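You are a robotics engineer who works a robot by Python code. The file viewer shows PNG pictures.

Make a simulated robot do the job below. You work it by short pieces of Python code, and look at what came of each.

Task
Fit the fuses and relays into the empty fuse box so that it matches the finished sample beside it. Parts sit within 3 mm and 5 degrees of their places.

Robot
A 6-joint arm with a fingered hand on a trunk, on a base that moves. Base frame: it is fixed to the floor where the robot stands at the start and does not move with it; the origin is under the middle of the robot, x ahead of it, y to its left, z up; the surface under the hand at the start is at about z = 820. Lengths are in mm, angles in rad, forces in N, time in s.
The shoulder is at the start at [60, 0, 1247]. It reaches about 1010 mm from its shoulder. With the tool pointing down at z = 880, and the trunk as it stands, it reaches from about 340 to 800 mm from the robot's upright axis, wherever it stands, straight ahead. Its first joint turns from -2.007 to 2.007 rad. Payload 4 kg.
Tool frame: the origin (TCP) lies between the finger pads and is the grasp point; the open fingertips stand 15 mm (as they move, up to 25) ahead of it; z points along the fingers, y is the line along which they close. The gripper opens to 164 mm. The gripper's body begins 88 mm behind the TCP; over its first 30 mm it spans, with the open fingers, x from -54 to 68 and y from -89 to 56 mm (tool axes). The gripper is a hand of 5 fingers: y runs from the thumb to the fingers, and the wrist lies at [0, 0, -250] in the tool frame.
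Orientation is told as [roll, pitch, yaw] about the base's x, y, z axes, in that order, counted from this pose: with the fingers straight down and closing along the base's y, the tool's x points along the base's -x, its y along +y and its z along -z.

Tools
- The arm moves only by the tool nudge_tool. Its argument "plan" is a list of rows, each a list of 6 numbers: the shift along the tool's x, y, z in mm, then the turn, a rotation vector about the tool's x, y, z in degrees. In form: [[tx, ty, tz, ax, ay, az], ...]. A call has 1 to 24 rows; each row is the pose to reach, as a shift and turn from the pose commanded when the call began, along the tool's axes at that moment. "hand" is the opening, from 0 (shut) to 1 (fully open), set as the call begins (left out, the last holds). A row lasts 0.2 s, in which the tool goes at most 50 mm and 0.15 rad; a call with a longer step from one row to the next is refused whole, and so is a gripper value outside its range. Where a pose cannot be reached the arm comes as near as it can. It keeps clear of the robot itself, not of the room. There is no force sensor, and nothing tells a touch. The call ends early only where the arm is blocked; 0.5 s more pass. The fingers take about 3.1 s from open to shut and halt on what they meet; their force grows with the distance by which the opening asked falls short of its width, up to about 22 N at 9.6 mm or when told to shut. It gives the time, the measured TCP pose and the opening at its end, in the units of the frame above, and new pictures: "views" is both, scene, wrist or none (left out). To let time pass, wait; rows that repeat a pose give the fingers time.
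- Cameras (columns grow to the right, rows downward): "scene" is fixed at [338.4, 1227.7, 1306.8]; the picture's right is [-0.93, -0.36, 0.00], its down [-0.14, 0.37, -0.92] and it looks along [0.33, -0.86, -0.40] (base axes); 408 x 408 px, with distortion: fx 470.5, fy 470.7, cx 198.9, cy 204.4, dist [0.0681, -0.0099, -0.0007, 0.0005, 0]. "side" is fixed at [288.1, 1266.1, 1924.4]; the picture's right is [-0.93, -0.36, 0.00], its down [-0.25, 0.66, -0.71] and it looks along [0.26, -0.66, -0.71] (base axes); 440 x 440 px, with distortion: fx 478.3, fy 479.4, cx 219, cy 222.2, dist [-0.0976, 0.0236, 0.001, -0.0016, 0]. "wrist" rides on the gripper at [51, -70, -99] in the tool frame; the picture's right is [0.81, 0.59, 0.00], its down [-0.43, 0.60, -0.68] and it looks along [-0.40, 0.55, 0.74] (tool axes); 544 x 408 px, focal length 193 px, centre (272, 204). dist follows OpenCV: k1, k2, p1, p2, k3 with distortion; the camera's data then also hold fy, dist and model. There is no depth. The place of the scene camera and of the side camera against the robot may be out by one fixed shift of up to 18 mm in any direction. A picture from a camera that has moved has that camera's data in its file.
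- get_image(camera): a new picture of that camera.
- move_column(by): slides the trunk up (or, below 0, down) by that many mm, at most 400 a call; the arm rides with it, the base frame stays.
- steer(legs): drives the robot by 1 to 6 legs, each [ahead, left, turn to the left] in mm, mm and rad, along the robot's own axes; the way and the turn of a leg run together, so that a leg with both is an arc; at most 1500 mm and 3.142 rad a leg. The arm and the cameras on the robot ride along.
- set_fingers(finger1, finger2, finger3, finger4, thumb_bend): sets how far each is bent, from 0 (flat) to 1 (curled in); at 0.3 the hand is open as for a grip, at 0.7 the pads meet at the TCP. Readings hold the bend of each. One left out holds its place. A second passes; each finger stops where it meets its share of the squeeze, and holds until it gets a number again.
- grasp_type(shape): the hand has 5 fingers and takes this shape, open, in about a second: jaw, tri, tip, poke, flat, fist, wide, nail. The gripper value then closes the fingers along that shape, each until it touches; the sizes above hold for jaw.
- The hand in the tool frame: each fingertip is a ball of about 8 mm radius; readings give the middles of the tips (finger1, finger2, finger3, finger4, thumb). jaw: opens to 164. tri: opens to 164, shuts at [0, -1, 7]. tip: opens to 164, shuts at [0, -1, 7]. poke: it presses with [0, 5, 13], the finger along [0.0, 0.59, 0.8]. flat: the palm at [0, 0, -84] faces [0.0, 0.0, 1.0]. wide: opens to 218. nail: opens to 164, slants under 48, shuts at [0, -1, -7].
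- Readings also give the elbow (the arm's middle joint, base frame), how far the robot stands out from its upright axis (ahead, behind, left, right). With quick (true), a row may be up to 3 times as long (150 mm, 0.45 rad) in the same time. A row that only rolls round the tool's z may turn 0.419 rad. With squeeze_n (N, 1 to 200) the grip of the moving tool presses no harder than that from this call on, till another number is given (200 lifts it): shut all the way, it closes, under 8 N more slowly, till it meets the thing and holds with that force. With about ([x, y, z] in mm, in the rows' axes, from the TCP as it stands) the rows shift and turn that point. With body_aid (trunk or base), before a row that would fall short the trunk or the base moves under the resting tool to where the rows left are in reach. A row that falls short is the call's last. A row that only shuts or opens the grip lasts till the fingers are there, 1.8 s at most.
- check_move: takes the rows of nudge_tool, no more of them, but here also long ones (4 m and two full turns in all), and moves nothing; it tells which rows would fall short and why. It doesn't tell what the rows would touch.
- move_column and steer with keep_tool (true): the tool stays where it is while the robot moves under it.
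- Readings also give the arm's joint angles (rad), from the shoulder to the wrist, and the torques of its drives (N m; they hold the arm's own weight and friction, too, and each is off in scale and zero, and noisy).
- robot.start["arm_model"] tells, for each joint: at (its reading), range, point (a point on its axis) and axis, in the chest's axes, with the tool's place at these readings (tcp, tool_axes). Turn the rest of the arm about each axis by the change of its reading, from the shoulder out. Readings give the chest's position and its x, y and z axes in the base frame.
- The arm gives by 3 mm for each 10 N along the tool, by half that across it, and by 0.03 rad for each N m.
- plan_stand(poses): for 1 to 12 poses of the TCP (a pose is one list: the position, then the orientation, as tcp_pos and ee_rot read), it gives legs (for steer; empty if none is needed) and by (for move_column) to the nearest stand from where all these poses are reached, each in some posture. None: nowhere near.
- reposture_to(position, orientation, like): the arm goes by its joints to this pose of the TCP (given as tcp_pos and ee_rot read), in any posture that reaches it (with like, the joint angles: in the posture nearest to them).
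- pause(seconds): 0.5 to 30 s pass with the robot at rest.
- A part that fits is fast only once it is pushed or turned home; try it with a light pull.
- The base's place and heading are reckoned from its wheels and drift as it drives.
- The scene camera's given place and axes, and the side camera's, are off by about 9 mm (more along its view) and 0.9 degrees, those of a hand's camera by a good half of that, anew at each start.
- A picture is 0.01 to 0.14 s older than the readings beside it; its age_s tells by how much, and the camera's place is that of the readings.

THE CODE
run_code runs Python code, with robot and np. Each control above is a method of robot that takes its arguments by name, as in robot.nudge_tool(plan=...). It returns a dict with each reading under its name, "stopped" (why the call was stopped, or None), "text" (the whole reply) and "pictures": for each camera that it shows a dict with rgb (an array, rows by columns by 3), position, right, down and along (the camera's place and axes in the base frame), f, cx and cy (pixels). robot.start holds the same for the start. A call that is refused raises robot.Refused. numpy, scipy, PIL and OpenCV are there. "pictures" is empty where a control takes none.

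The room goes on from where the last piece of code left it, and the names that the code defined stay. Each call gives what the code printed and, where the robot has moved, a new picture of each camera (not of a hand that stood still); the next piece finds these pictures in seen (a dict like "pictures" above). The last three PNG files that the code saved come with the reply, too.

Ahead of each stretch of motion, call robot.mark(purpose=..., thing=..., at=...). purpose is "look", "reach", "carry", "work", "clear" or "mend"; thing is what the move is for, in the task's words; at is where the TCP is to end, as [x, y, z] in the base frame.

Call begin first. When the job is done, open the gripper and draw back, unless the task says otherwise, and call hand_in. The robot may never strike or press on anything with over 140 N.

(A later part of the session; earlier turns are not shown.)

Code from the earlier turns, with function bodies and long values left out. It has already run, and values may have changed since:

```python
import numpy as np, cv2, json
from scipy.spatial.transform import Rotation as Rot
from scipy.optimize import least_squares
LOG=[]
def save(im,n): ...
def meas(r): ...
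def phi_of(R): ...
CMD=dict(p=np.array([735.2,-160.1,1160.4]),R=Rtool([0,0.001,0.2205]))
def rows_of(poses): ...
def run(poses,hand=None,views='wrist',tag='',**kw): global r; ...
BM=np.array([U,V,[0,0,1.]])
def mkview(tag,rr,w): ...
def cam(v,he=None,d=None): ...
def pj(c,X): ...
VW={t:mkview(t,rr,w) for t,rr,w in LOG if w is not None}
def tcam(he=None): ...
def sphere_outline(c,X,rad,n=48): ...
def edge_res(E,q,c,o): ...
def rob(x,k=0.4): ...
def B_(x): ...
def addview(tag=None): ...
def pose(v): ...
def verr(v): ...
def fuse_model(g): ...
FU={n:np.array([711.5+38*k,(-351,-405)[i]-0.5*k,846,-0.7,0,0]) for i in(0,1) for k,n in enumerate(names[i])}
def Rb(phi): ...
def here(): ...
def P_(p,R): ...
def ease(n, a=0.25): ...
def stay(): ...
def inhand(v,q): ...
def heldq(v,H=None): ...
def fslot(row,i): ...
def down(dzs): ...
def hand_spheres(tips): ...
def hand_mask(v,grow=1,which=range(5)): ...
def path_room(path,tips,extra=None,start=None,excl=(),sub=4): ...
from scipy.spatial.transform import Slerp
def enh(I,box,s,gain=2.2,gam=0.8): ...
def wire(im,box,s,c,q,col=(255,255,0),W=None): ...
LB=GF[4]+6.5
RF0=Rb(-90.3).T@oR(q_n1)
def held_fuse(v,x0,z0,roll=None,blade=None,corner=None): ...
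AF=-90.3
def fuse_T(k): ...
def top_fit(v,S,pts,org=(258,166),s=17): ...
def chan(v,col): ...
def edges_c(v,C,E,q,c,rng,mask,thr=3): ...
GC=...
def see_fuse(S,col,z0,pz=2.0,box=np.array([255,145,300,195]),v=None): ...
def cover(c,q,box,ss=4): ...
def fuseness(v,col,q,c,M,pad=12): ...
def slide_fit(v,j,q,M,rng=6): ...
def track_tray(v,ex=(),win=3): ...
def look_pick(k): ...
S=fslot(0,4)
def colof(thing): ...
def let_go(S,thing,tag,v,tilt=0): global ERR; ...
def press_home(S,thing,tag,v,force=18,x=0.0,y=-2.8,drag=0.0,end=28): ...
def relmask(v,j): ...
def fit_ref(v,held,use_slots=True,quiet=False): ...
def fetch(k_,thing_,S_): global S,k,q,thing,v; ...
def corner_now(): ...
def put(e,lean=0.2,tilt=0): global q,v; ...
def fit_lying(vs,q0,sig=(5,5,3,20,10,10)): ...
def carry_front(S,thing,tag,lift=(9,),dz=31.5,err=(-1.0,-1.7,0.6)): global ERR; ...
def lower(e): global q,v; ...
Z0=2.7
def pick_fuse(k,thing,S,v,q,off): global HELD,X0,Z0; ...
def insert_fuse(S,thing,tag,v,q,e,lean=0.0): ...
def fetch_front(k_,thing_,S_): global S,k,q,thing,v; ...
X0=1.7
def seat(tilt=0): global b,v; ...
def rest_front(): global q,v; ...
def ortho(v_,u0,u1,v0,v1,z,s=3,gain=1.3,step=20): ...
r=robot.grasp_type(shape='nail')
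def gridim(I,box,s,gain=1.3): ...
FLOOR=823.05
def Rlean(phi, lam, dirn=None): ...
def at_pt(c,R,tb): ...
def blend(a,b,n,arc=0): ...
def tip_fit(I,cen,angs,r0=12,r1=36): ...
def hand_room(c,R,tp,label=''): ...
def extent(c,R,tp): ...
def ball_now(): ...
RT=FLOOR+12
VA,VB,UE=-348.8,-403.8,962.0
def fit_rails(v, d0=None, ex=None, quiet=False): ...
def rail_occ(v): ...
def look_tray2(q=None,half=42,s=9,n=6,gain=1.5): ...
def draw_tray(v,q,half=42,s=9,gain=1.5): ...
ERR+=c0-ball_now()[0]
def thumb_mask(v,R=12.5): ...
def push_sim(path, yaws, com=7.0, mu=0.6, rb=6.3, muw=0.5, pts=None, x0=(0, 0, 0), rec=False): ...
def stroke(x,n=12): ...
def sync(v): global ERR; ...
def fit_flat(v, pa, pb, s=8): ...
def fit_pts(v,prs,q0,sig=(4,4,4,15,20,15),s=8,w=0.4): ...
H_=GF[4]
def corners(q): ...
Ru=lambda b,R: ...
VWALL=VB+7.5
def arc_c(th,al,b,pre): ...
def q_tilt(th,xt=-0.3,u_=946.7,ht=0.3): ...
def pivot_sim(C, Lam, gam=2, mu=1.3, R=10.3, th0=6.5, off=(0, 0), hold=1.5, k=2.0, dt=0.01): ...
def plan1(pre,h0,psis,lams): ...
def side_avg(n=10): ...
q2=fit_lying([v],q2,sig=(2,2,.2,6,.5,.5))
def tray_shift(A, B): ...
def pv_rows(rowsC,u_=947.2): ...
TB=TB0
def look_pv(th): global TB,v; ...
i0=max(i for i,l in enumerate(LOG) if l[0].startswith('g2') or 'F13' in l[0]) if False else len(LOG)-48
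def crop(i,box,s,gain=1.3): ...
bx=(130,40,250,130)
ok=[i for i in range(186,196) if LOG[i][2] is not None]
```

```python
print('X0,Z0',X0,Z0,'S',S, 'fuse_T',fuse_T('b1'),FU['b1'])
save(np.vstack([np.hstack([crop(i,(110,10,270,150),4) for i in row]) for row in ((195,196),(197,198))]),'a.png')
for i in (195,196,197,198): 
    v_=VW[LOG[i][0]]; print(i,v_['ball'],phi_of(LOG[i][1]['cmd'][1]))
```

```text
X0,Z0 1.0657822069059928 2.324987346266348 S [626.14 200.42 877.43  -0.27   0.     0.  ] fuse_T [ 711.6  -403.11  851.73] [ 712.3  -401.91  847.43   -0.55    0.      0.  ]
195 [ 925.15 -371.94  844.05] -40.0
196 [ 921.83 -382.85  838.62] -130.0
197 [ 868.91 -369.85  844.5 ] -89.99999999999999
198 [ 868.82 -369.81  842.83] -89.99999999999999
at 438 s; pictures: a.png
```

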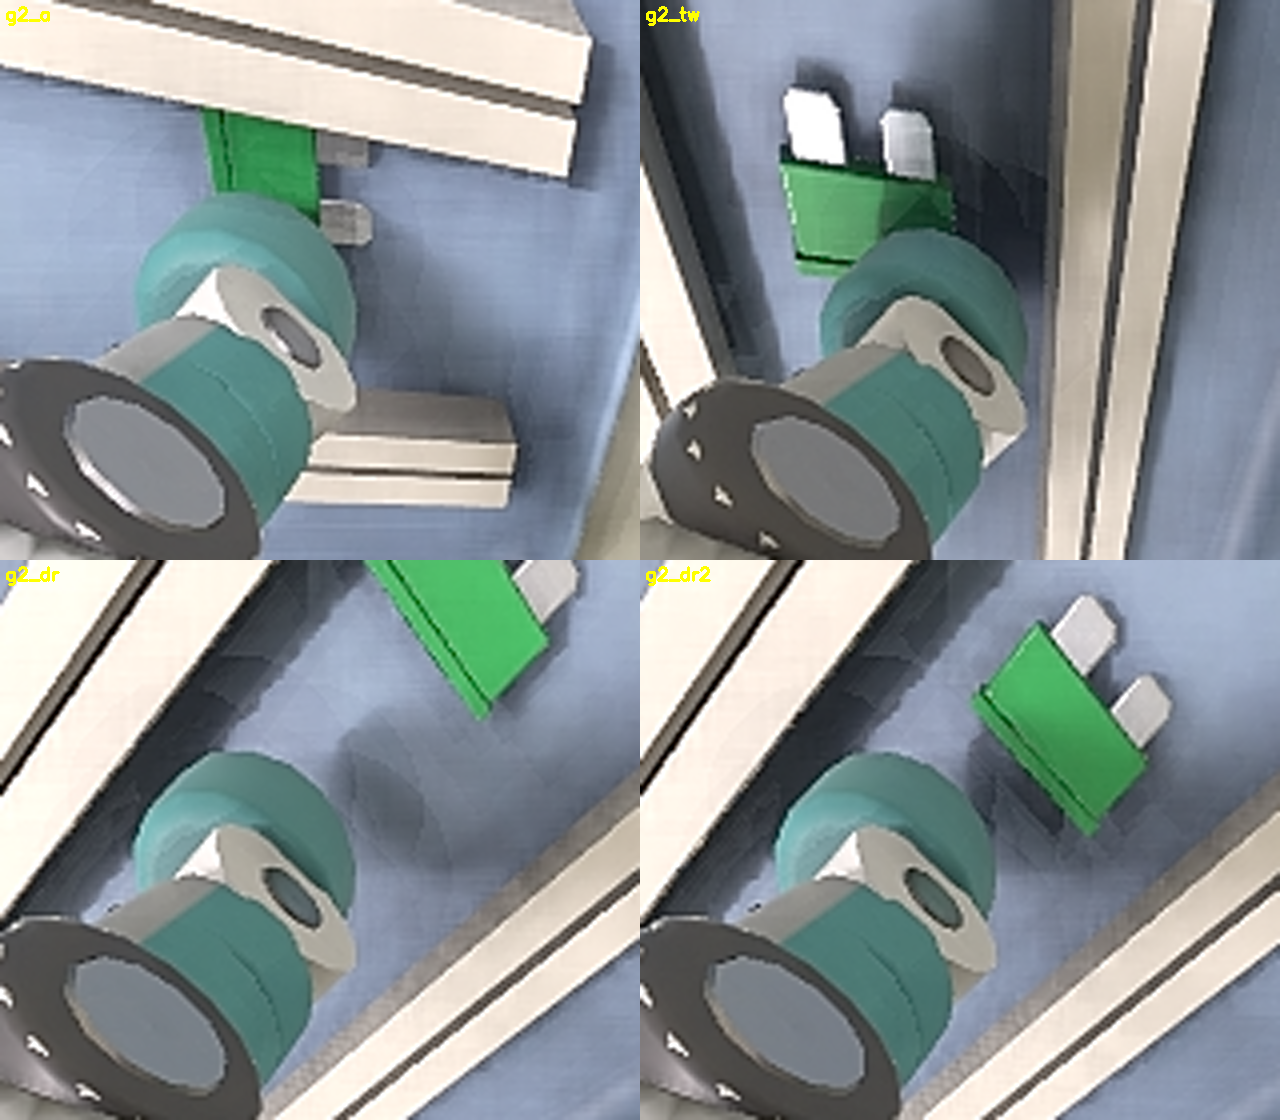

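```python
ims=[]
for tg in ('g2_pu2','g2_pu3','g2_pv5'):
    v_=VW[tg]; c=cam(v_); box=np.array([135,45,235,135]); s=6; im=np.ascontiguousarray(enh(v_['img'],box,s,1.3)); p,R=pose(v_)
    ctr=p+R@v_['tips'][4]
    for rad,col in((8,(255,0,0)),(11,(255,255,0))): cv2.polylines(im,[((sphere_outline(c,ctr,rad)-box[:2]+.5)*s).astype(np.int32)],True,col,1)
    if tg!='g2_pu2': im=wire(im,box,s,c,q2)
    W=[(np.array([930,VWALL,z]),np.array([UE,VWALL,z])) for z in(FLOOR,RT)]; im=wire(im,box,s,c,np.zeros(6),(255,0,255),W)
    ims.append(im); print(tg,ctr-[0,VWALL,FLOOR],'lean',np.degrees(np.arccos(-R[2,2])),'cam',c[0]-[0,VWALL,FLOOR])
save(np.hstack(ims),'a.png')
ims=[]
for i in (186,188,180):
    v_=VW.get(LOG[i][0]) or mkview(LOG[i][0],LOG[i][1],LOG[i][2]); c=tcam(); box=np.array([205,135,345,265]); s=4.5; im=np.ascontiguousarray(enh(v_['img'],box,4,1.2)); s=4
    for t in np.array(LOG[i][1]['fingertips'])[[1,2,4]]: cv2.polylines(im,[((sphere_outline(c,t,8)-box[:2]+.5)*s).astype(np.int32)],True,(255,0,0),1)
    ims.append(im)
save(np.hstack(ims),'b.png'); print(tcam()[0])
```

```text
g2_pu2 [929.44  25.51  10.93] lean 12.03919367830804 cam [979.22  38.93 118.27]
g2_pu3 [947.4   26.34  11.31] lean 12.104493866016087 cam [992.64  39.4  120.69]
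g2_pv5 [948.16  24.61   9.81] lean 11.735280110993806 cam [993.15  36.16 118.27]
[  49.68  -73.43 -101.6 ]
at 438 s; pictures: a.png, b.png
```

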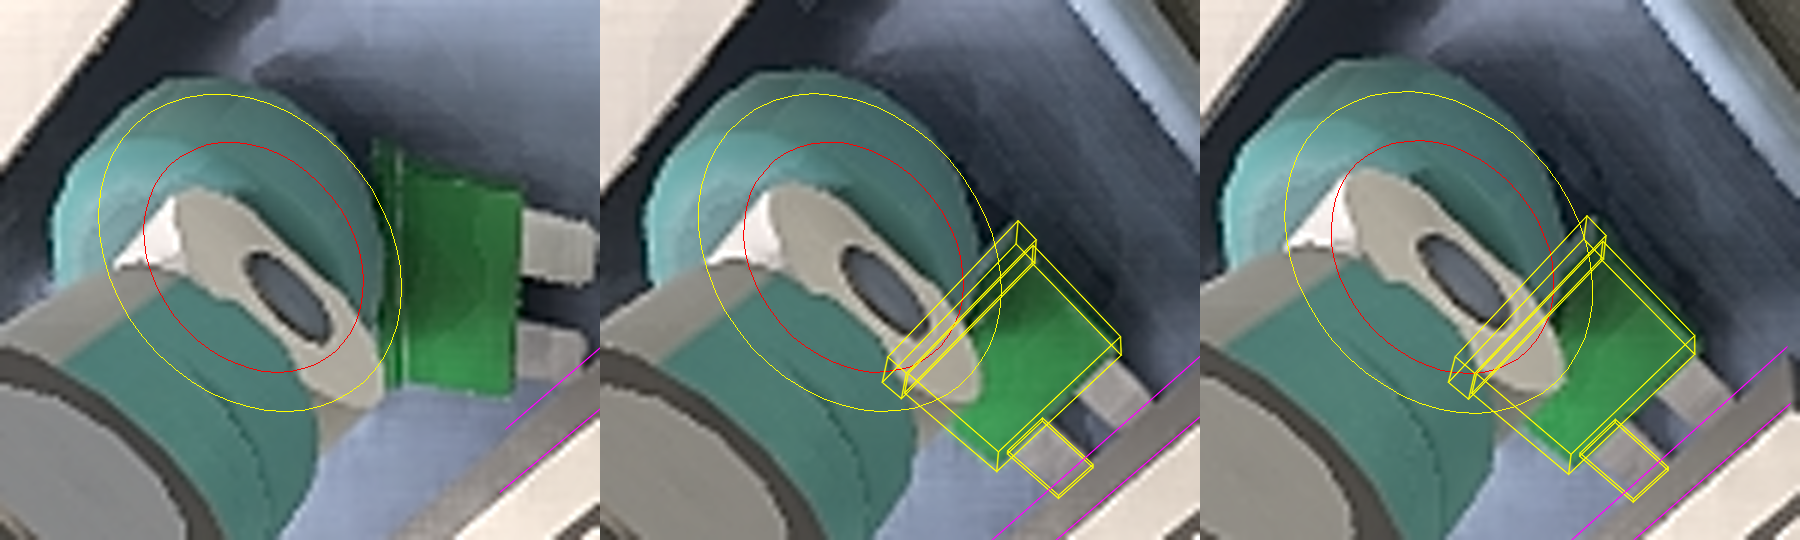

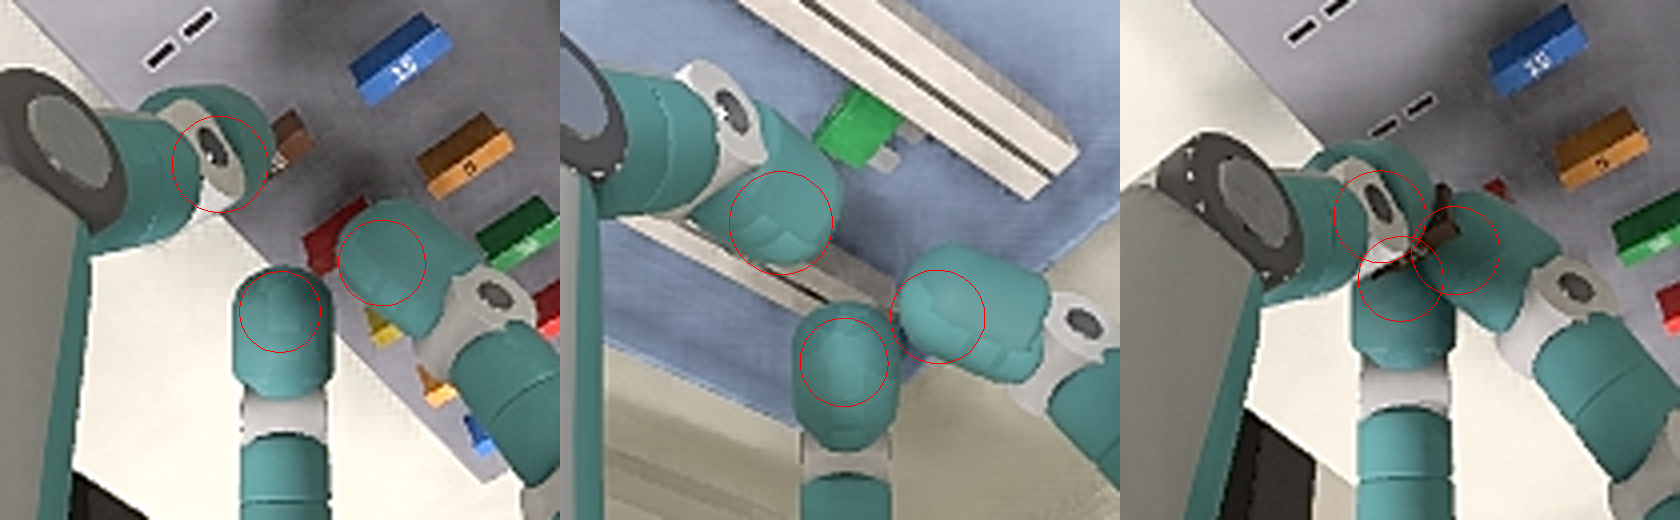

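```python
import linecache
p0=BM@CMD['p']+ERR; R0_=BM@CMD['R']; p1=np.array([885.,-385,908])
sl=Slerp([0,1],Rot.from_matrix([R0_,Rb(AF)])); tp=np.array(r['fingertips'],float)
tb=np.array([0,-82.5,8.0]); c0=p0+R0_@tb; c1=p1+Rb(AF)@tb
seq=[(c0+(c1-c0)*[s_**1.5,s_**1.5,s_**0.7],sl(min(1,s_)).as_matrix()) for s_ in ease(6,0.3)]
path=[at_pt(c,R_,tb) for c,R_ in seq]
print([np.round(extent(c,R_,tp)).tolist() for c,R_ in seq],[np.round(c-[0,0,FLOOR]).tolist() for c,_ in seq]); print(path_room(path,tp)); print(robot.check_move(plan=rows_of(path))['text'][:80])
```

```text
[[-478.0, 1071.0, 45.0], [-478.0, 1063.0, 58.0], [-470.0, 1050.0, 65.0], [-459.0, 1033.0, 66.0], [-450.0, 1017.0, 66.0], [-446.0, 1011.0, 66.0]] [[947.0, -376.0, 25.0], [939.0, -367.0, 40.0], [926.0, -351.0, 53.0], [908.0, -330.0, 65.0], [891.0, -310.0, 74.0], [885.0, -303.0, 77.0]]
{}
every row is in reach
fingertips at the last pose, as now bent (base frame): [[1
at 438 s; pictures: scene, wrist, side
```

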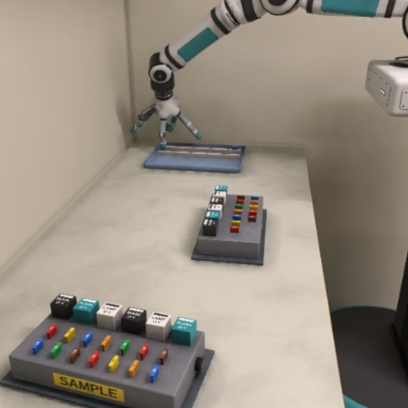

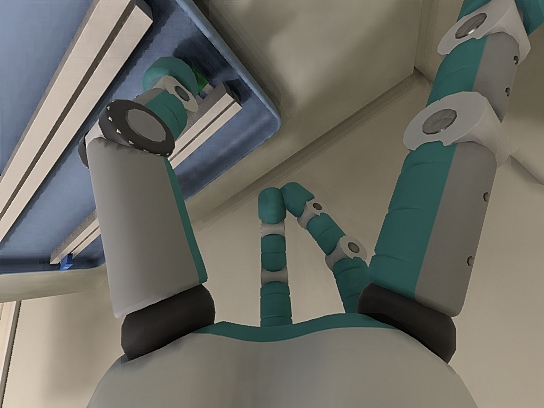

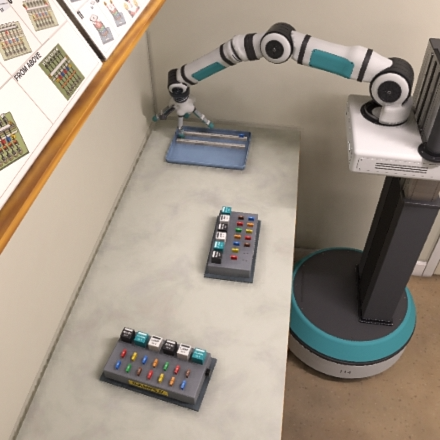

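```python
k='b1'; thing='blue fuse'; S=fslot(1,1); print(S)
T=fuse_T('b1')+[0,0,2.3]
robot.mark(purpose="reach",thing=thing,at=[float(x) for x in B_(T)])
run(path,views=None,tag='b1_up')
r=robot.grasp_type(shape='tri'); print(r['time'],r['fingertips'])
ERR=np.array([-0.8,-1.5,0.9]); p,f=here()
s_=ease(15,0.25); pe=T+[0,0,3.5]
pts=[np.r_[(p+(pe-p)*min(1,a*1.08))[:2],p[2]+(pe[2]-p[2])*a**2] for a in s_]
path=[P_(a,AF) for a in pts]
print(np.round(pts).tolist())
run(path,hand=0.13,tag='b1_g'); v=addview()
v['avg']=np.mean([robot.get_image(camera='wrist')['pictures']['wrist']['rgb'] for _ in range(5)],0).astype(np.float32)
print(r['fingertips']); 
fit_rails(v); print(pose(v)[0]-T)
box=np.array([235,140,335,230]); im=enh(v['avg'],box,7,1.3); save(np.hstack([im,wire(im,box,7,cam(v),FU['b1'])]),'a.png')
```

```text
[626.4  256.42 877.43  -0.27   0.     0.  ]
b1_up t 439.5 stop None uvz [ 884.6  -383.71  907.2 ] err [-1.82  0.18  0.19] rot [-0.29 -0.06 -0.  ] w 108.4
440.4 [[113.3, -36.7, -11.8], [49.6, 67.9, 8.3], [-49.7, 68.1, 9.3], [-112.4, -37.1, -10.5], [0.2, -89.8, 6.2]]
[[883.0, -386.0, 908.0], [877.0, -386.0, 908.0], [866.0, -387.0, 907.0], [850.0, -389.0, 906.0], [833.0, -391.0, 904.0], [817.0, -392.0, 901.0], [800.0, -394.0, 897.0], [783.0, -396.0, 893.0], [767.0, -398.0, 888.0], [750.0, -399.0, 882.0], [733.0, -401.0, 875.0], [718.0, -402.0, 868.0], [712.0, -403.0, 862.0], [712.0, -403.0, 859.0], [712.0, -403.0, 858.0]]
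b1_g t 444.1 stop None uvz [ 711.23 -402.95  857.8 ] err [-1.17 -1.34  1.17] rot [-0.17  0.06 -0.  ] w 21.8
[[111.5, -35.8, -8.9], [10.2, 13.8, 6.4], [-10.0, 13.0, 5.6], [-111.3, -35.4, -8.4], [0.7, -18.1, 5.7]]
 rails: n 19 12 0 d [ 0.3  -1.38  0.89] [-0.  -0.   0.4] sig [2.   0.52 0.3 ] rms 0.07 err [-1.43 -3.05  1.69] [-0.24  0.08  0.38]
[-0.63 -1.55  4.29]
at 444 s; pictures: scene, wrist, side, a.png
```

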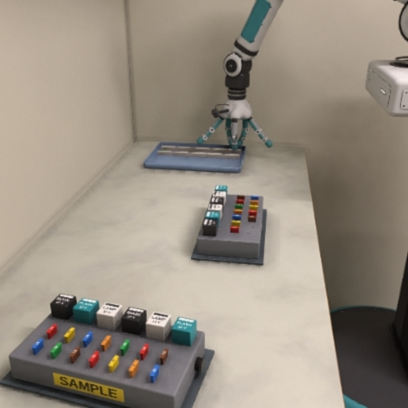

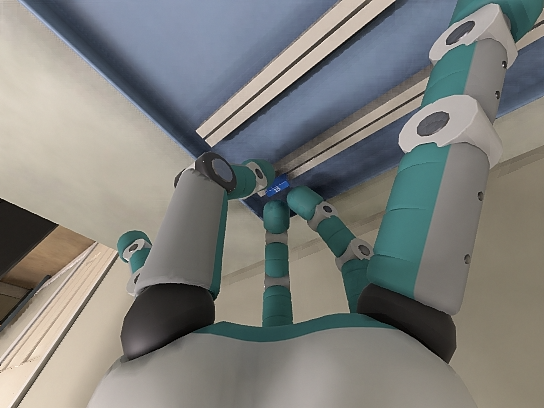

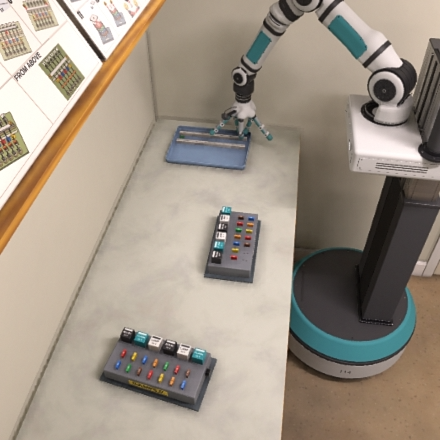

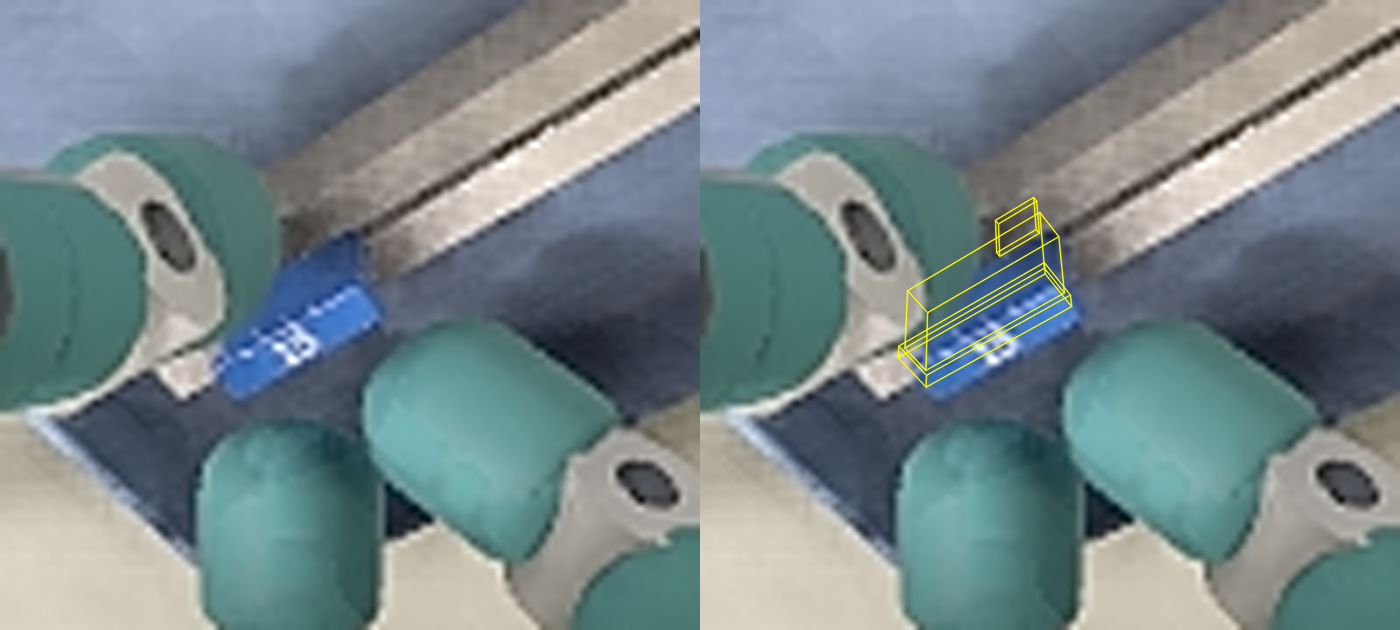

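```python
v['img']=v['avg']
def fit_col(vs,col,q0,sig,rngs=(4,2.5,1.5,1.2),grow=1):
    E=fuse_model(GC); q=np.array(q0,float); q0=q.copy()
    for rng in rngs:
        OO=[(cam(v_),edges_c(v_,chan(v_,col),E,q,cam(v_),rng,hand_mask(v_,grow)|v_.get('occ',False))) for v_ in vs]; OO=[o for o in OO if o[1] is not None]
        f=lambda y:np.concatenate([rob(edge_res(E,y,c,o),max(.4,rng/3))/.35 for c,o in OO]+[(y-q0)/sig])
        s=least_squares(f,q,x_scale='jac',max_nfev=25); q=s.x
    print(' fit',q,len(s.fun),'rms %.2f'%(np.sqrt(2*s.cost/len(s.fun))*.35),np.sqrt(np.diag(np.linalg.pinv(s.jac.T@s.jac)))); return q
qb=fit_col([v],'b',[712.3,-403.8,847.45,0,0,0],np.array([3,2,.2,2,2,.5]))
print('inhand',inhand(v,qb)); box=np.array([255,160,305,210]); im=enh(v['avg'],box,10,1.3); save(np.hstack([im,wire(im,box,10,cam(v),qb)]),'a.png')
```

```text
fit [ 712.33 -404.42  847.46    0.48    1.8     0.04] 32 rms 0.13 [0.17 0.18 0.2  1.04 0.86 0.49]
inhand (array([ 1.38, -0.29, 10.86]), array([[ 1.  , -0.01, -0.  ],
       [-0.01, -1.  ,  0.04],
       [-0.  , -0.04, -1.  ]]))
at 444 s; pictures: a.png
```

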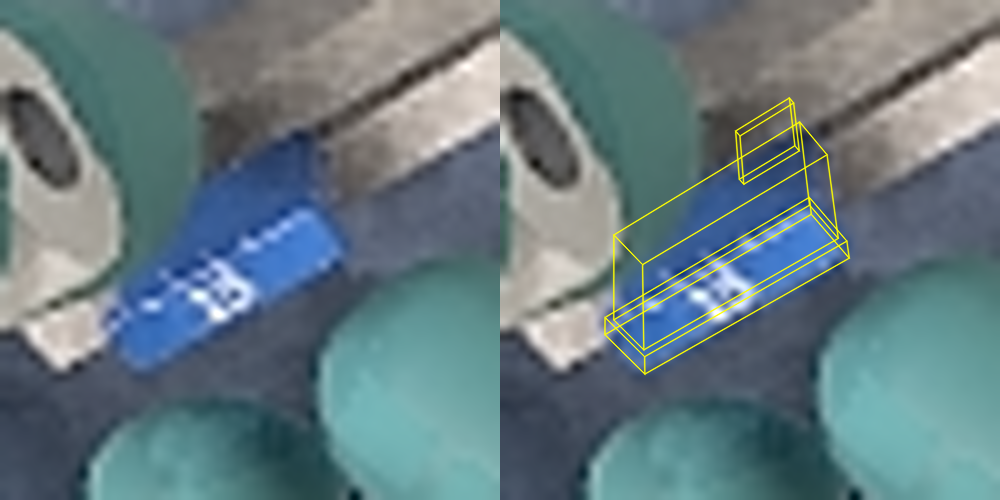

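```python
run([(CMD['p']+B_([0.4,-0.5,-3.2]),CMD['R']),(CMD['p']+B_([0.6,-0.7,-4.5]),CMD['R'])],tag='b1_g2'); v=addview()
v['img']=v['avg']=np.mean([robot.get_image(camera='wrist')['pictures']['wrist']['rgb'] for _ in range(5)],0).astype(np.float32)
v['d']=VW['b1_g']['d'].copy(); qb=fit_col([v],'b',qb,np.array([3,2,.2,1,1,.5])); h=inhand(v,qb)[0]; print('inhand',h)
assert abs(h[0]-0.8)<1.2 and abs(h[1]+1)<1.2 and abs(h[2]-6.3)<0.9
X0,Z0=h[0],h[2]-1.2
robot.mark(purpose="mend",thing="green fuse: lift its cap with the blue fuse's blade",at=[float(x) for x in B_([943,-376,860])])
run(stay()+down([-2.5,-7.5,-14]),hand=0.025,tag='b1_l'); print(r['fingertips'],r['bend'],r['joint torques'][1])
del FU['b1']; v=addview(); v['img']=v['avg']=np.mean([robot.get_image(camera='wrist')['pictures']['wrist']['rgb'] for _ in range(5)],0).astype(np.float32)
H=held_fuse(v,X0,Z0+0.3); box=np.array([262,155,304,210])
im=enh(v['img'],box,12,1.4); save(np.hstack([im,wire(im,box,12,cam(v),heldq(v,H))]),'c.png')
```

```text
b1_g2 t 444.8 stop None uvz [ 711.52 -403.02  853.2 ] err [-1.48 -0.7   1.07] rot [-0.17  0.06 -0.  ] w 21.5
 fit [ 712.4  -404.38  847.47    0.29    2.21    0.02] 32 rms 0.12 [0.21 0.17 0.2  0.67 0.69 0.48]
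inhand [ 0.23 -0.34  6.97]
b1_l t 446.9 stop None uvz [ 710.73 -403.35  868.3 ] err [-2.27 -1.04  2.17] rot [-0.17  0.06 -0.  ] w 5.7
[[94.1, -31.0, 3.1], [5.4, 7.9, 6.8], [-7.3, 8.2, 5.6], [-93.5, -30.5, 2.6], [1.0, -8.8, 5.4]] [0.23, 0.69, 0.69, 0.23, 0.69] -20.81
 held: corner [285.32 185.38] sc 140 x [ 0.64 -0.23  6.25  2.15 -0.11] blade in tool [ 0.6  -0.94 25.18] yc -0.4 r0 2.3 cost 0.5
at 447 s; pictures: scene, wrist, side, c.png
```

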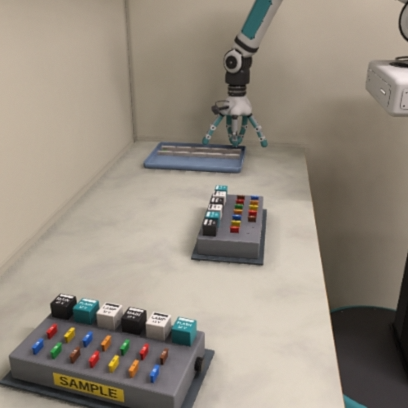

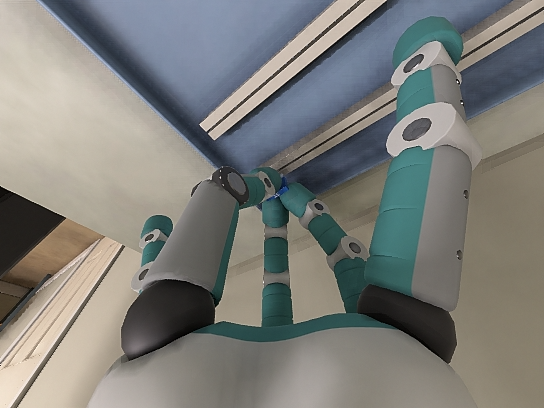

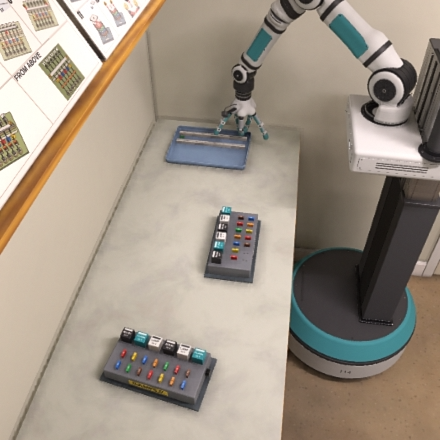

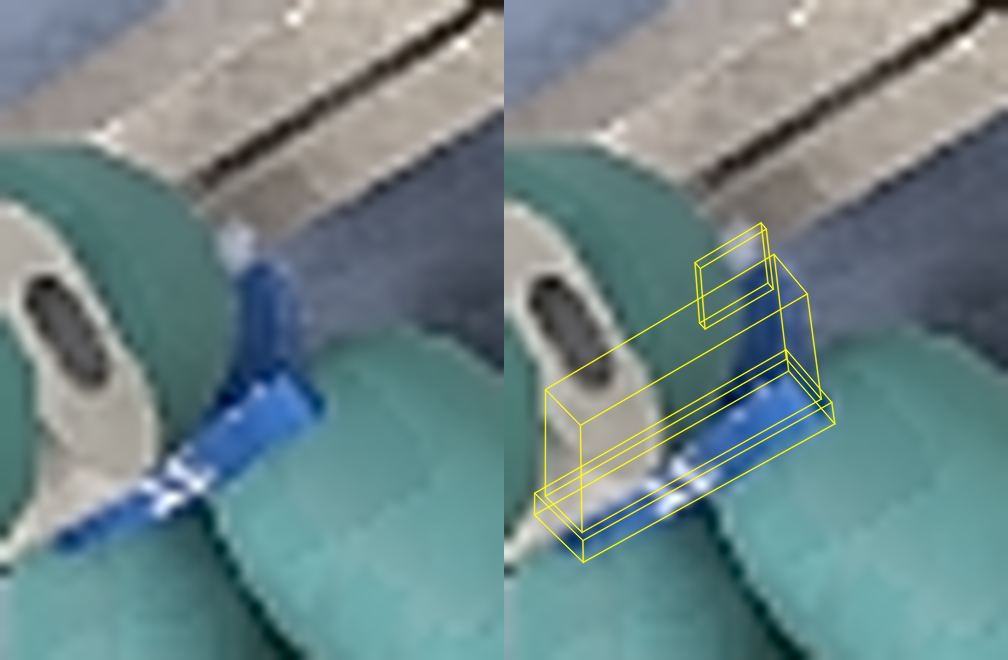

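```python
HELD=H; PIN=H[0]+H[1]@[7.0,-0.33,-LB]; print('PIN',PIN,H[1])
tpB=np.array(r['fingertips'],float)
def Rpush(psi=16,roll=2,back=0):
    return Rot.from_euler('x',-back,degrees=True).as_matrix()@Rot.from_euler('y',roll,degrees=True).as_matrix()@Rb(-90-psi)
def room_ch(c,R,tp,tb):
    Sx=hand_spheres(tp+[0,0,2.5]); X=(np.array([s[0] for s in Sx])-tb)@R.T+c; rd=np.array([s[1] for s in Sx]); out={}
    for nm,vv in(('A',VA),('B',VB)):
        D=np.c_[np.abs(X[:,0]-827)-135,np.abs(X[:,1]-vv)-7.5,X[:,2]-RT]; d=np.linalg.norm(np.maximum(D,0),axis=1)+np.minimum(D.max(1),0)-rd
        out[nm]=(round(float(d.min()),1),int(d.argmin()//27)+1)
    D=np.c_[np.abs(X[:,0]-975)-3.5,X[:,2]-FLOOR-15]; d=np.linalg.norm(np.maximum(D,0),axis=1)-rd; out['rim']=(round(float(d.min()),1),int(d.argmin()//27)+1)
    h=X[:,2]-rd-FLOOR; out['low']=[round(float(h[i*27:i*27+27].min()),1) for i in range(5)]; out['umax']=round(float((X[:,0]+rd).max())); return out
for psi in(0,10,16,22):
    R_=Rpush(psi); print(psi,'blue axis',R_@H[1][:,2],'long',R_@H[1][:,0])
    for x,h in((20.2,0),(17.6,-0.5),(17,5),(14,12),(10,16),(4,17.5),(0,17.5)): print('   ',x,h,room_ch(np.array([950.5,VWALL+x,FLOOR+h]),R_,tpB,PIN))
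```

```text
PIN [ 7.6  -0.61 25.21] [[ 1.    0.    0.  ]
 [ 0.   -1.    0.04]
 [ 0.   -0.04 -1.  ]]
0 blue axis [ 0.04 -0.04  1.  ] long [ 1.   -0.   -0.04]
    20.2 0 {'A': (0.9, 5), 'B': (0.3, 2), 'rim': (7.2, 2), 'low': [6.9, 6.3, 8.0, 14.1, 7.9], 'umax': 1048}
    17.6 -0.5 {'A': (1.6, 4), 'B': (-1.8, 2), 'rim': (6.9, 2), 'low': [6.4, 5.8, 7.5, 13.6, 7.4], 'umax': 1048}
    17 5 {'A': (6.8, 5), 'B': (2.0, 2), 'rim': (10.6, 2), 'low': [11.9, 11.3, 13.0, 19.1, 12.9], 'umax': 1048}
    14 12 {'A': (14.1, 4), 'B': (7.0, 2), 'rim': (15.3, 2), 'low': [18.9, 18.3, 20.0, 26.1, 19.9], 'umax': 1048}
    10 16 {'A': (18.1, 4), 'B': (10.4, 2), 'rim': (18.0, 2), 'low': [22.9, 22.3, 24.0, 30.1, 23.9], 'umax': 1048}
    4 17.5 {'A': (20.1, 4), 'B': (11.8, 2), 'rim': (19.0, 2), 'low': [24.4, 23.8, 25.5, 31.6, 25.4], 'umax': 1048}
    0 17.5 {'A': (21.1, 4), 'B': (11.8, 2), 'rim': (19.0, 2), 'low': [24.4, 23.8, 25.5, 31.6, 25.4], 'umax': 1048}
10 blue axis [ 0.03 -0.04  1.  ] long [ 0.98 -0.17 -0.04]
    20.2 0 {'A': (0.2, 5), 'B': (0.3, 2), 'rim': (10.2, 2), 'low': [6.8, 6.4, 8.1, 13.8, 7.9], 'umax': 1052}
    17.6 -0.5 {'A': (1.3, 5), 'B': (-1.7, 2), 'rim': (9.9, 2), 'low': [6.3, 5.9, 7.6, 13.3, 7.4], 'umax': 1052}
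    17 5 {'A': (6.2, 5), 'B': (2.3, 2), 'rim': (13.1, 2), 'low': [11.8, 11.4, 13.1, 18.8, 12.9], 'umax': 1052}
    14 12 {'A': (13.6, 5), 'B': (7.1, 2), 'rim': (17.1, 2), 'low': [18.8, 18.4, 20.1, 25.8, 19.9], 'umax': 1052}
    10 16 {'A': (18.0, 4), 'B': (10.4, 2), 'rim': (19.4, 2), 'low': [22.8, 22.4, 24.1, 29.8, 23.9], 'umax': 1052}
    4 17.5 {'A': (19.3, 4), 'B': (11.9, 2), 'rim': (20.3, 2), 'low': [24.3, 23.9, 25.6, 31.3, 25.4], 'umax': 1052}
    0 17.5 {'A': (19.3, 4), 'B': (11.9, 2), 'rim': (20.3, 2), 'low': [24.3, 23.9, 25.6, 31.3, 25.4], 'umax': 1052}
16 blue axis [ 0.03 -0.04  1.  ] long [ 0.96 -0.28 -0.04]
    20.2 0 {'A': (-0.0, 5), 'B': (0.5, 2), 'rim': (12.2, 2), 'low': [6.8, 6.4, 8.1, 13.6, 7.8], 'umax': 1054}
    17.6 -0.5 {'A': (1.1, 5), 'B': (-1.5, 2), 'rim': (11.9, 2), 'low': [6.3, 5.9, 7.6, 13.1, 7.3], 'umax': 1054}
    17 5 {'A': (5.9, 5), 'B': (2.6, 2), 'rim': (14.6, 2), 'low': [11.8, 11.4, 13.1, 18.6, 12.8], 'umax': 1054}
    14 12 {'A': (13.3, 5), 'B': (7.3, 2), 'rim': (18.1, 2), 'low': [18.8, 18.4, 20.1, 25.6, 19.8], 'umax': 1054}
    10 16 {'A': (18.9, 5), 'B': (10.5, 2), 'rim': (20.2, 2), 'low': [22.8, 22.4, 24.1, 29.6, 23.8], 'umax': 1054}
    4 17.5 {'A': (19.8, 4), 'B': (11.9, 2), 'rim': (21.1, 2), 'low': [24.3, 23.9, 25.6, 31.1, 25.3], 'umax': 1054}
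    0 17.5 {'A': (19.2, 4), 'B': (11.9, 2), 'rim': (21.1, 2), 'low': [24.3, 23.9, 25.6, 31.1, 25.3], 'umax': 1054}
22 blue axis [ 0.02 -0.04  1.  ] long [ 0.93 -0.37 -0.03]
    20.2 0 {'A': (-0.2, 5), 'B': (0.7, 2), 'rim': (11.2, 5), 'low': [6.8, 6.5, 8.1, 13.4, 7.8], 'umax': 1054}
    17.6 -0.5 {'A': (1.0, 5), 'B': (-1.2, 2), 'rim': (10.9, 5), 'low': [6.3, 6.0, 7.6, 12.9, 7.3], 'umax': 1054}
    17 5 {'A': (5.8, 5), 'B': (2.8, 2), 'rim': (13.8, 5), 'low': [11.8, 11.5, 13.1, 18.4, 12.8], 'umax': 1054}
    14 12 {'A': (13.1, 5), 'B': (7.4, 2), 'rim': (17.5, 5), 'low': [18.8, 18.5, 20.1, 25.4, 19.8], 'umax': 1054}
    10 16 {'A': (18.7, 5), 'B': (10.5, 2), 'rim': (19.8, 5), 'low': [22.8, 22.5, 24.1, 29.4, 23.8], 'umax': 1054}
    4 17.5 {'A': (22.8, 4), 'B': (12.0, 2), 'rim': (20.8, 5), 'low': [24.3, 24.0, 25.6, 30.9, 25.3], 'umax': 1054}
    0 17.5 {'A': (21.1, 4), 'B': (12.0, 2), 'rim': (20.8, 5), 'low': [24.3, 24.0, 25.6, 30.9, 25.3], 'umax': 1054}
at 447 s; pictures: none, as the robot has not moved
```

```python
RP=Rpush(16,2,3); ERR=np.array([-1.3,-1.0,0.9])
R0_=BM@CMD['R']; c0=BM@CMD['p']+ERR+R0_@PIN; c1=np.array([950.5,VWALL+20.3,FLOOR+8.0]); print(c0-[0,VWALL,FLOOR])
sl=Slerp([0,1],Rot.from_matrix([R0_,RP])); ch=c1+[0,0,13]
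seq=[(c0+(ch-c0)*s_+[0,0,5*np.sin(np.pi*s_)],sl(min(1,s_)).as_matrix()) for s_ in ease(9,0.25)]+[(c1+[0,0,dz],RP) for dz in(7,2,0)]
for c,R_ in seq: print((c-[0,VWALL,FLOOR]).round(1),room_ch(c,R_,tpB,PIN))
path=[at_pt(c,R_,PIN) for c,R_ in seq]; ck=robot.check_move(plan=rows_of(path))['text']; print(ck[:80]); assert ck.startswith('every')
robot.mark(purpose="mend",thing="green fuse: lift its cap with the blue fuse's blade",at=[float(x) for x in path[-1][0]])
run(path,tag='g2_b1')
def look_b(n=10,qg_=None,box=(262,140,322,205),s=11,gain=1.9,fit=True):
    global v
    v=addview(); v['img']=v['avg']=np.mean([robot.get_image(camera='wrist')['pictures']['wrist']['rgb'] for _ in range(n)],0).astype(np.float32)
    fit_rails(v); rail_occ(v); p,R=pose(v); v['pin']=p+R@PIN; v['box']=box=np.array(box)
    print(' pin',v['pin']-[0,VWALL,FLOOR],'tips',[r['fingertips'][i] for i in(1,2,4)],'w',r['gripper_width'],'tq',r['joint torques'])
    im=enh(v['img'],box,s,gain); im2=wire(im,box,s,cam(v),heldq(v),(0,255,255))
    if qg_ is not None: im2=wire(im2,box,s,cam(v),qg_)
    W=[(np.array([930,VWALL,z]),np.array([UE,VWALL,z])) for z in(FLOOR,RT)]; im2=wire(im2,box,s,cam(v),np.zeros(6),(255,0,255),W)
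    save(np.hstack([im,im2]),'a.png'); return v
look_b(qg_=q2)
```

```text
[719.31  -6.45  18.77]
[726.9  -5.6  19.4] {'A': (21.6, 1), 'B': (13.7, 2), 'rim': (148.6, 1), 'low': [29.2, 25.7, 26.9, 29.9, 27.1], 'umax': 825}
[749.6  -2.9  21.1] {'A': (22.6, 1), 'B': (15.5, 2), 'rim': (125.6, 1), 'low': [30.5, 27.5, 28.7, 31.7, 28.7], 'umax': 848}
[783.7   1.   23.2] {'A': (22.9, 4), 'B': (17.7, 2), 'rim': (91.6, 1), 'low': [32.1, 29.7, 31.0, 34.0, 30.8], 'umax': 883}
[817.8   5.   24.6] {'A': (23.4, 4), 'B': (19.1, 2), 'rim': (58.8, 1), 'low': [32.9, 31.1, 32.5, 35.4, 32.1], 'umax': 919}
[852.    8.9  24.9] {'A': (23.7, 4), 'B': (19.6, 2), 'rim': (29.3, 1), 'low': [32.7, 31.6, 32.9, 35.7, 32.4], 'umax': 953}
[886.1  12.8  24.2] {'A': (23.6, 5), 'B': (19.3, 2), 'rim': (16.5, 1), 'low': [31.5, 30.9, 32.4, 35.0, 31.6], 'umax': 988}
[920.2  16.8  22.7] {'A': (20.4, 5), 'B': (18.8, 2), 'rim': (32.8, 1), 'low': [29.6, 29.5, 31.0, 33.4, 30.0], 'umax': 1023}
[942.9  19.4  21.4] {'A': (18.1, 5), 'B': (18.7, 2), 'rim': (29.7, 2), 'low': [28.0, 28.3, 29.8, 32.1, 28.7], 'umax': 1046}
[950.5  20.3  21. ] {'A': (17.4, 5), 'B': (18.7, 2), 'rim': (23.6, 5), 'low': [27.4, 27.9, 29.4, 31.6, 28.2], 'umax': 1054}
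[950.5  20.3  15. ] {'A': (11.7, 5), 'B': (13.5, 2), 'rim': (19.8, 5), 'low': [21.4, 21.9, 23.4, 25.6, 22.2], 'umax': 1054}
[950.5  20.3  10. ] {'A': (7.2, 5), 'B': (9.4, 2), 'rim': (17.3, 5), 'low': [16.4, 16.9, 18.4, 20.6, 17.2], 'umax': 1054}
[950.5  20.3   8. ] {'A': (5.4, 5), 'B': (7.9, 2), 'rim': (16.3, 5), 'low': [14.4, 14.9, 16.4, 18.6, 15.2], 'umax': 1054}
every row is in reach
fingertips at the last pose, as now bent (base frame): [[1
g2_b1 t 449.8 stop None uvz [ 943.82 -374.1   854.5 ] err [-1.39 -1.94 -0.99] rot [ 0.02 -0.13  0.13] w 4.2
 rails: n 7 6 6 d [0.79 0.46 0.82] [-0.01  0.01  0.69] sig [0.33 0.43 0.91] rms 0.09 err [-1.23 -1.47  0.71] [ 0.02 -0.05  0.81]
 pin [950.63  19.94   7.82] tips [[6.7, 8.0, 6.9], [-6.9, 7.9, 7.0], [0.6, -10.3, 7.0]] w 4.2 tq [0.47, -28.08, 0.46, -9.8, -0.11, 0.04, -0.02]
at 450 s; pictures: scene, wrist, side, a.png
```

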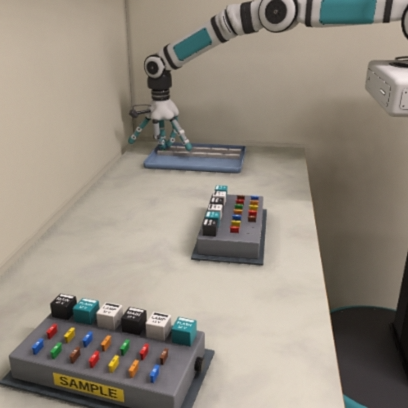

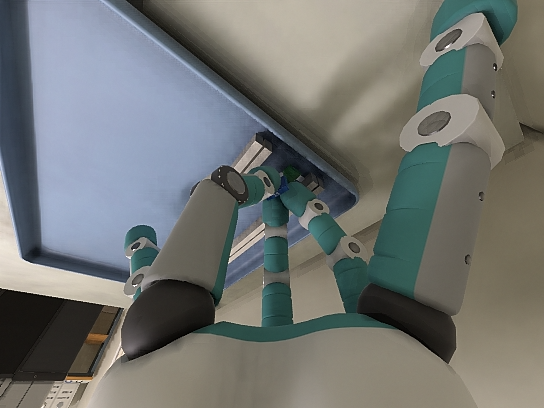

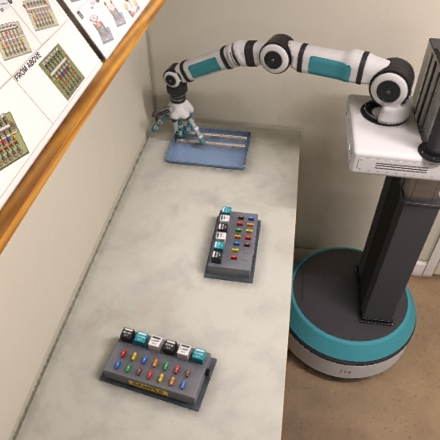

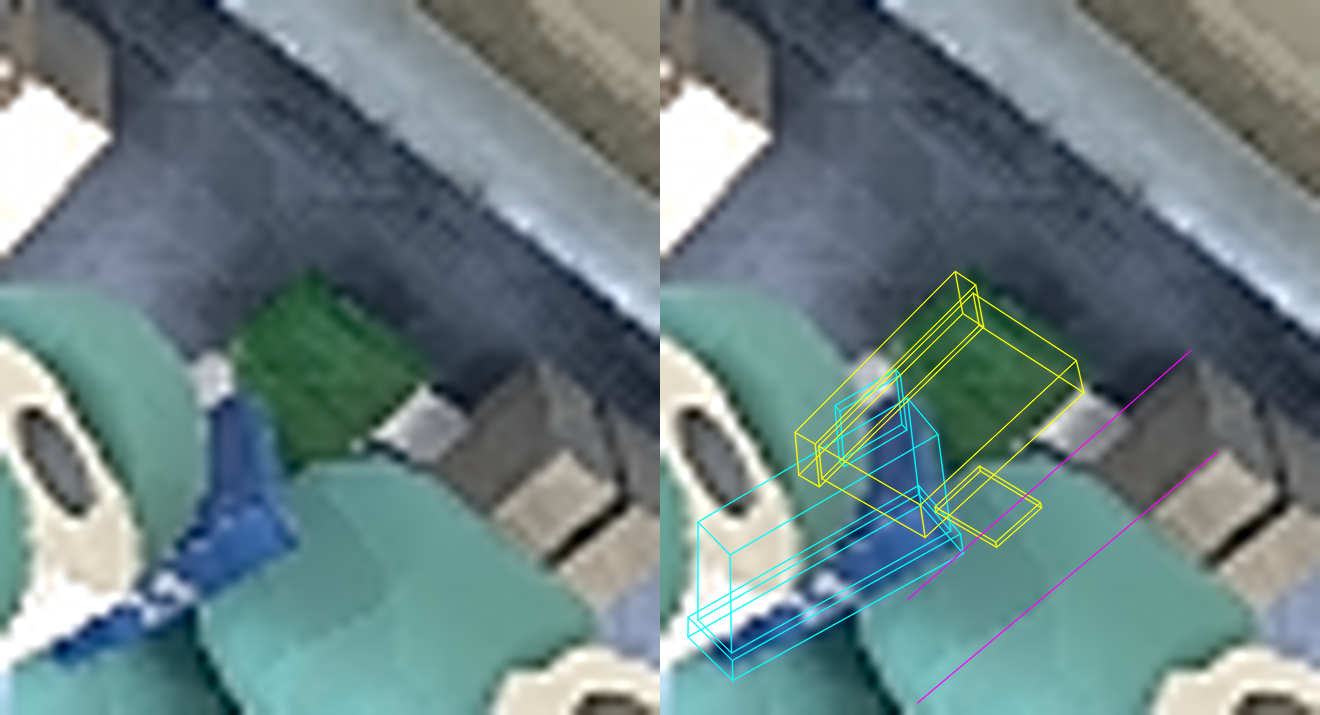

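```python
print([(t,VW[t]['d'][:3].round(2),verr(VW[t])[0].round(2)) for t in('g2_dr2','g2_pu1','g2_pu2','g2_pu3','g2_pv1','g2_pv3')])
def pin_cmd(): return BM@CMD['p']+ERR+BM@CMD['R']@PIN
ERR=ERR+v['pin']-pin_cmd(); print(ERR)
def go_pin(rows,tag,u_=950.7,R=None,**kw):
    R=RP if R is None else R
    return run([at_pt([u_,VWALL+x,FLOOR+h],R,PIN) for x,h in rows],tag=tag,**kw)
go_pin([(20.6,6.8),(21.0,4.2),(21.0,2.5),(21.0,2.2)],'g2_b2',hand=0)
look_b(qg_=q2); Hn=held_fuse(v,X0+0.3,6.3)
```

```text
[('g2_dr2', array([1.03, 0.9 , 1.58]), array([-1.23, -1.7 ,  2.52])), ('g2_pu1', array([ 1.24, -0.36,  0.69]), array([-0.65, -1.46,  2.65])), ('g2_pu2', array([0.61, 0.45, 1.61]), array([-0.78, -1.13,  1.7 ])), ('g2_pu3', array([1.46, 0.98, 0.91]), array([-0.75, -0.62,  1.45])), ('g2_pv1', array([1.39, 0.59, 1.15]), array([-0.49, -1.34,  1.3 ])), ('g2_pv3', array([0.9 , 1.02, 1.21]), array([-0.91, -1.03,  1.24]))]
[-1.17 -1.36  0.72]
g2_b2 t 451.1 stop None uvz [ 944.39 -372.48  850.4 ] err [-0.89 -1.39  0.53] rot [ 0.05 -0.02  0.13] w 5.1
 rails: n 5 4 6 d [0.3  0.66 0.53] [-0.    0.    0.47] sig [0.35 0.45 0.91] rms 0.05 err [-0.4  -0.96  1.14] [0.02 0.01 0.59]
 pin [951.49  21.48   2.62] tips [[5.7, 6.9, 5.7], [-5.5, 6.8, 6.4], [0.3, -6.6, 5.1]] w 5.1 tq [0.38, -28.08, 0.42, -9.87, -0.11, 0.03, -0.02]
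 held: corner [286.35 187.39] sc 38 x [0.68 0.9  5.45 3.28 0.44] blade in tool [ 0.83 -0.18 24.35] yc 0.1 r0 2.7 cost 1.6
at 451 s; pictures: scene, wrist, side, a.png
```

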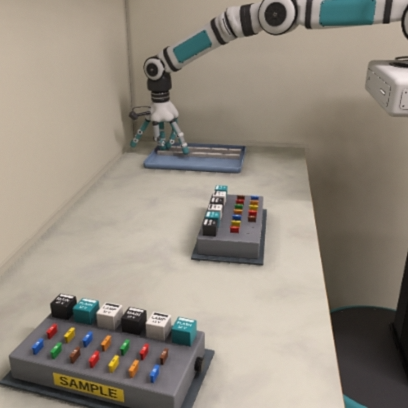

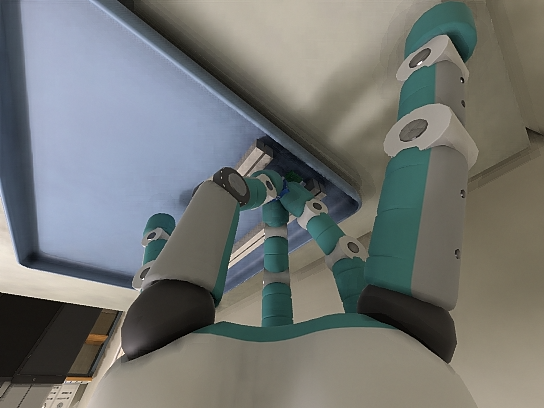

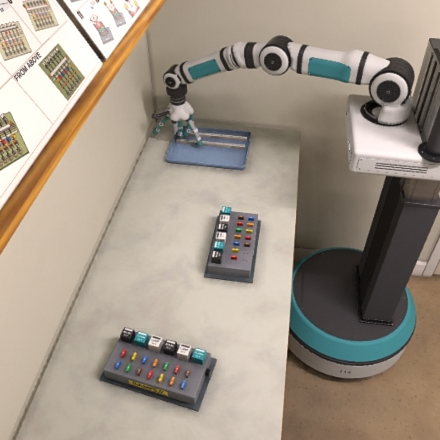

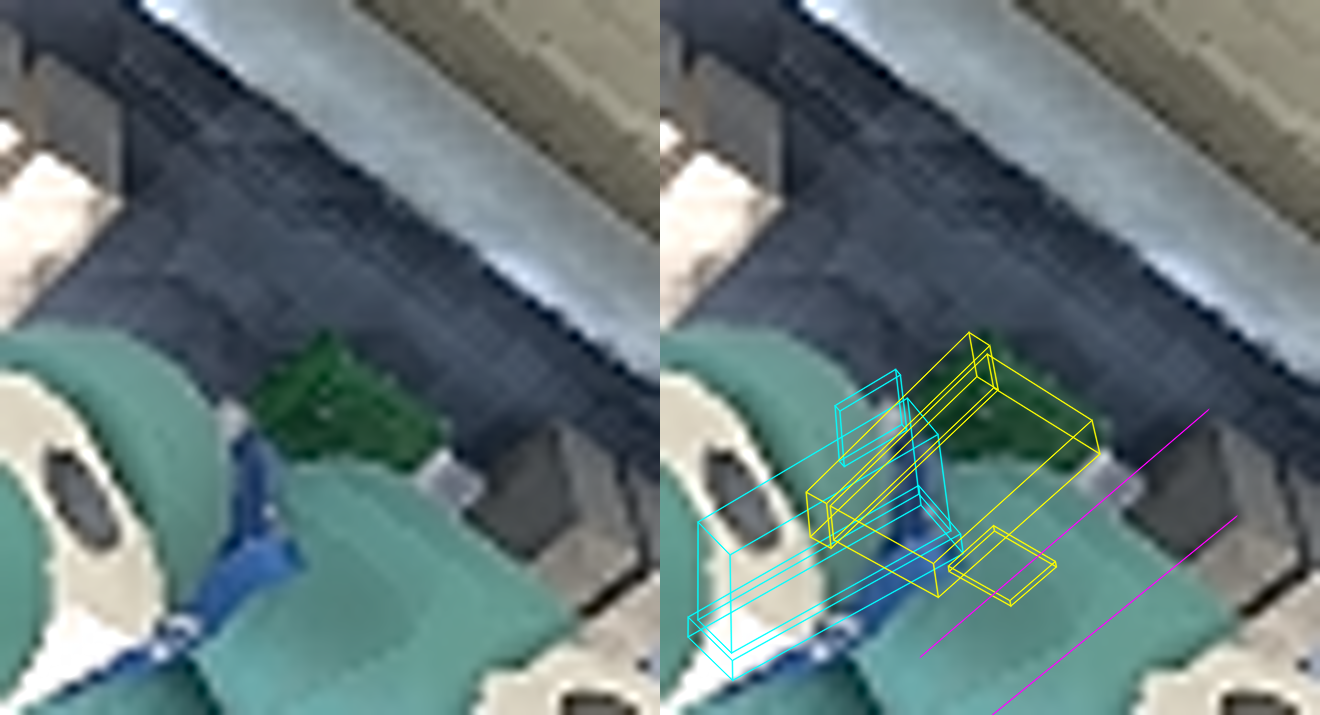

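```python
def fit_held(v,prs,x0=(0.65,0.4,4.8,2,0),sig=(0.3,0.7,1.5,2.5,1),s=11):
    c=tcam(); X=np.array([a for a,b in prs],float); U_=np.array([v['box'][:2]+np.array(b)/s-.5 for a,b in prs]); x0=np.array(x0,float)
    t=v['tips']; yc=((t[1,1]+t[2,1])/2+t[4,1])/2; zc=((t[1,2]+t[2,2])/2+t[4,2])/2+2.5
    mk=lambda x:(x[:3],Rot.from_euler('xy',x[3:5],degrees=True).as_matrix()@RF0)
    def f(x):
        H=mk(x); return np.r_[((pj(c,X@H[1].T+H[0])-U_)/0.45).ravel(),(x-x0)/sig,(x[1]-np.radians(x[3])*(zc-x[2])-yc)/0.6]
    s_=least_squares(f,x0); H=mk(s_.x); print(s_.x,(s_.fun[:-6]*.45).round(1),np.sqrt(np.diag(np.linalg.pinv(s_.jac.T@s_.jac))),'pin',H[0]+H[1]@[7.0,-0.33,-LB]); return H
Hn=fit_held(v,[([9.26,2.49,0],(272,533)),([8.89,1.89,-H_],(250,428)),([6.7,0.33,-LB],(234,401))])
HELD=Hn; PIN=Hn[0]+Hn[1]@[7.0,-0.33,-LB]
v['occ']=v['occ']|False
for tg in('g2_b1','g2_b2'):
    v_=VW[tg]; v_['d'][2]=1.0; 
    qq=fit_lying([v_],q2,sig=(3,3,.1,1.5,.3,.3)); print(tg,'T at x',qq[1]-VWALL)
p,R=pose(v); print('pin',p+R@PIN-[0,VWALL,FLOOR])
box=np.array([270,155,315,200]); s=16; im=enh(v['img'],box,s,2.6); im2=wire(wire(im,box,s,cam(v),heldq(v),(0,255,255)),box,s,cam(v),qq); save(np.hstack([im,im2]),'a.png')
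```

```text
[ 0.63  0.45  3.87  1.94 -0.46] [-0.3  0.1  0.4 -0.2 -0.1 -0. ] [0.22 0.38 0.58 1.25 0.77] pin [ 7.47  0.14 22.87]
[ 947.89 -378.04  825.45 -180.39   87.49    0.59] 26 0.10996188223983978 [0.23 0.13 0.1  1.16 0.3  0.3 ]
g2_b1 T at x 18.26123030427965
[ 947.81 -378.38  825.45 -180.06   87.5     0.59] 15 0.11138960907092112 [0.25 0.18 0.1  1.34 0.3  0.3 ]
g2_b2 T at x 17.923390515473784
pin [951.25  20.92   5.47]
at 451 s; pictures: a.png
```

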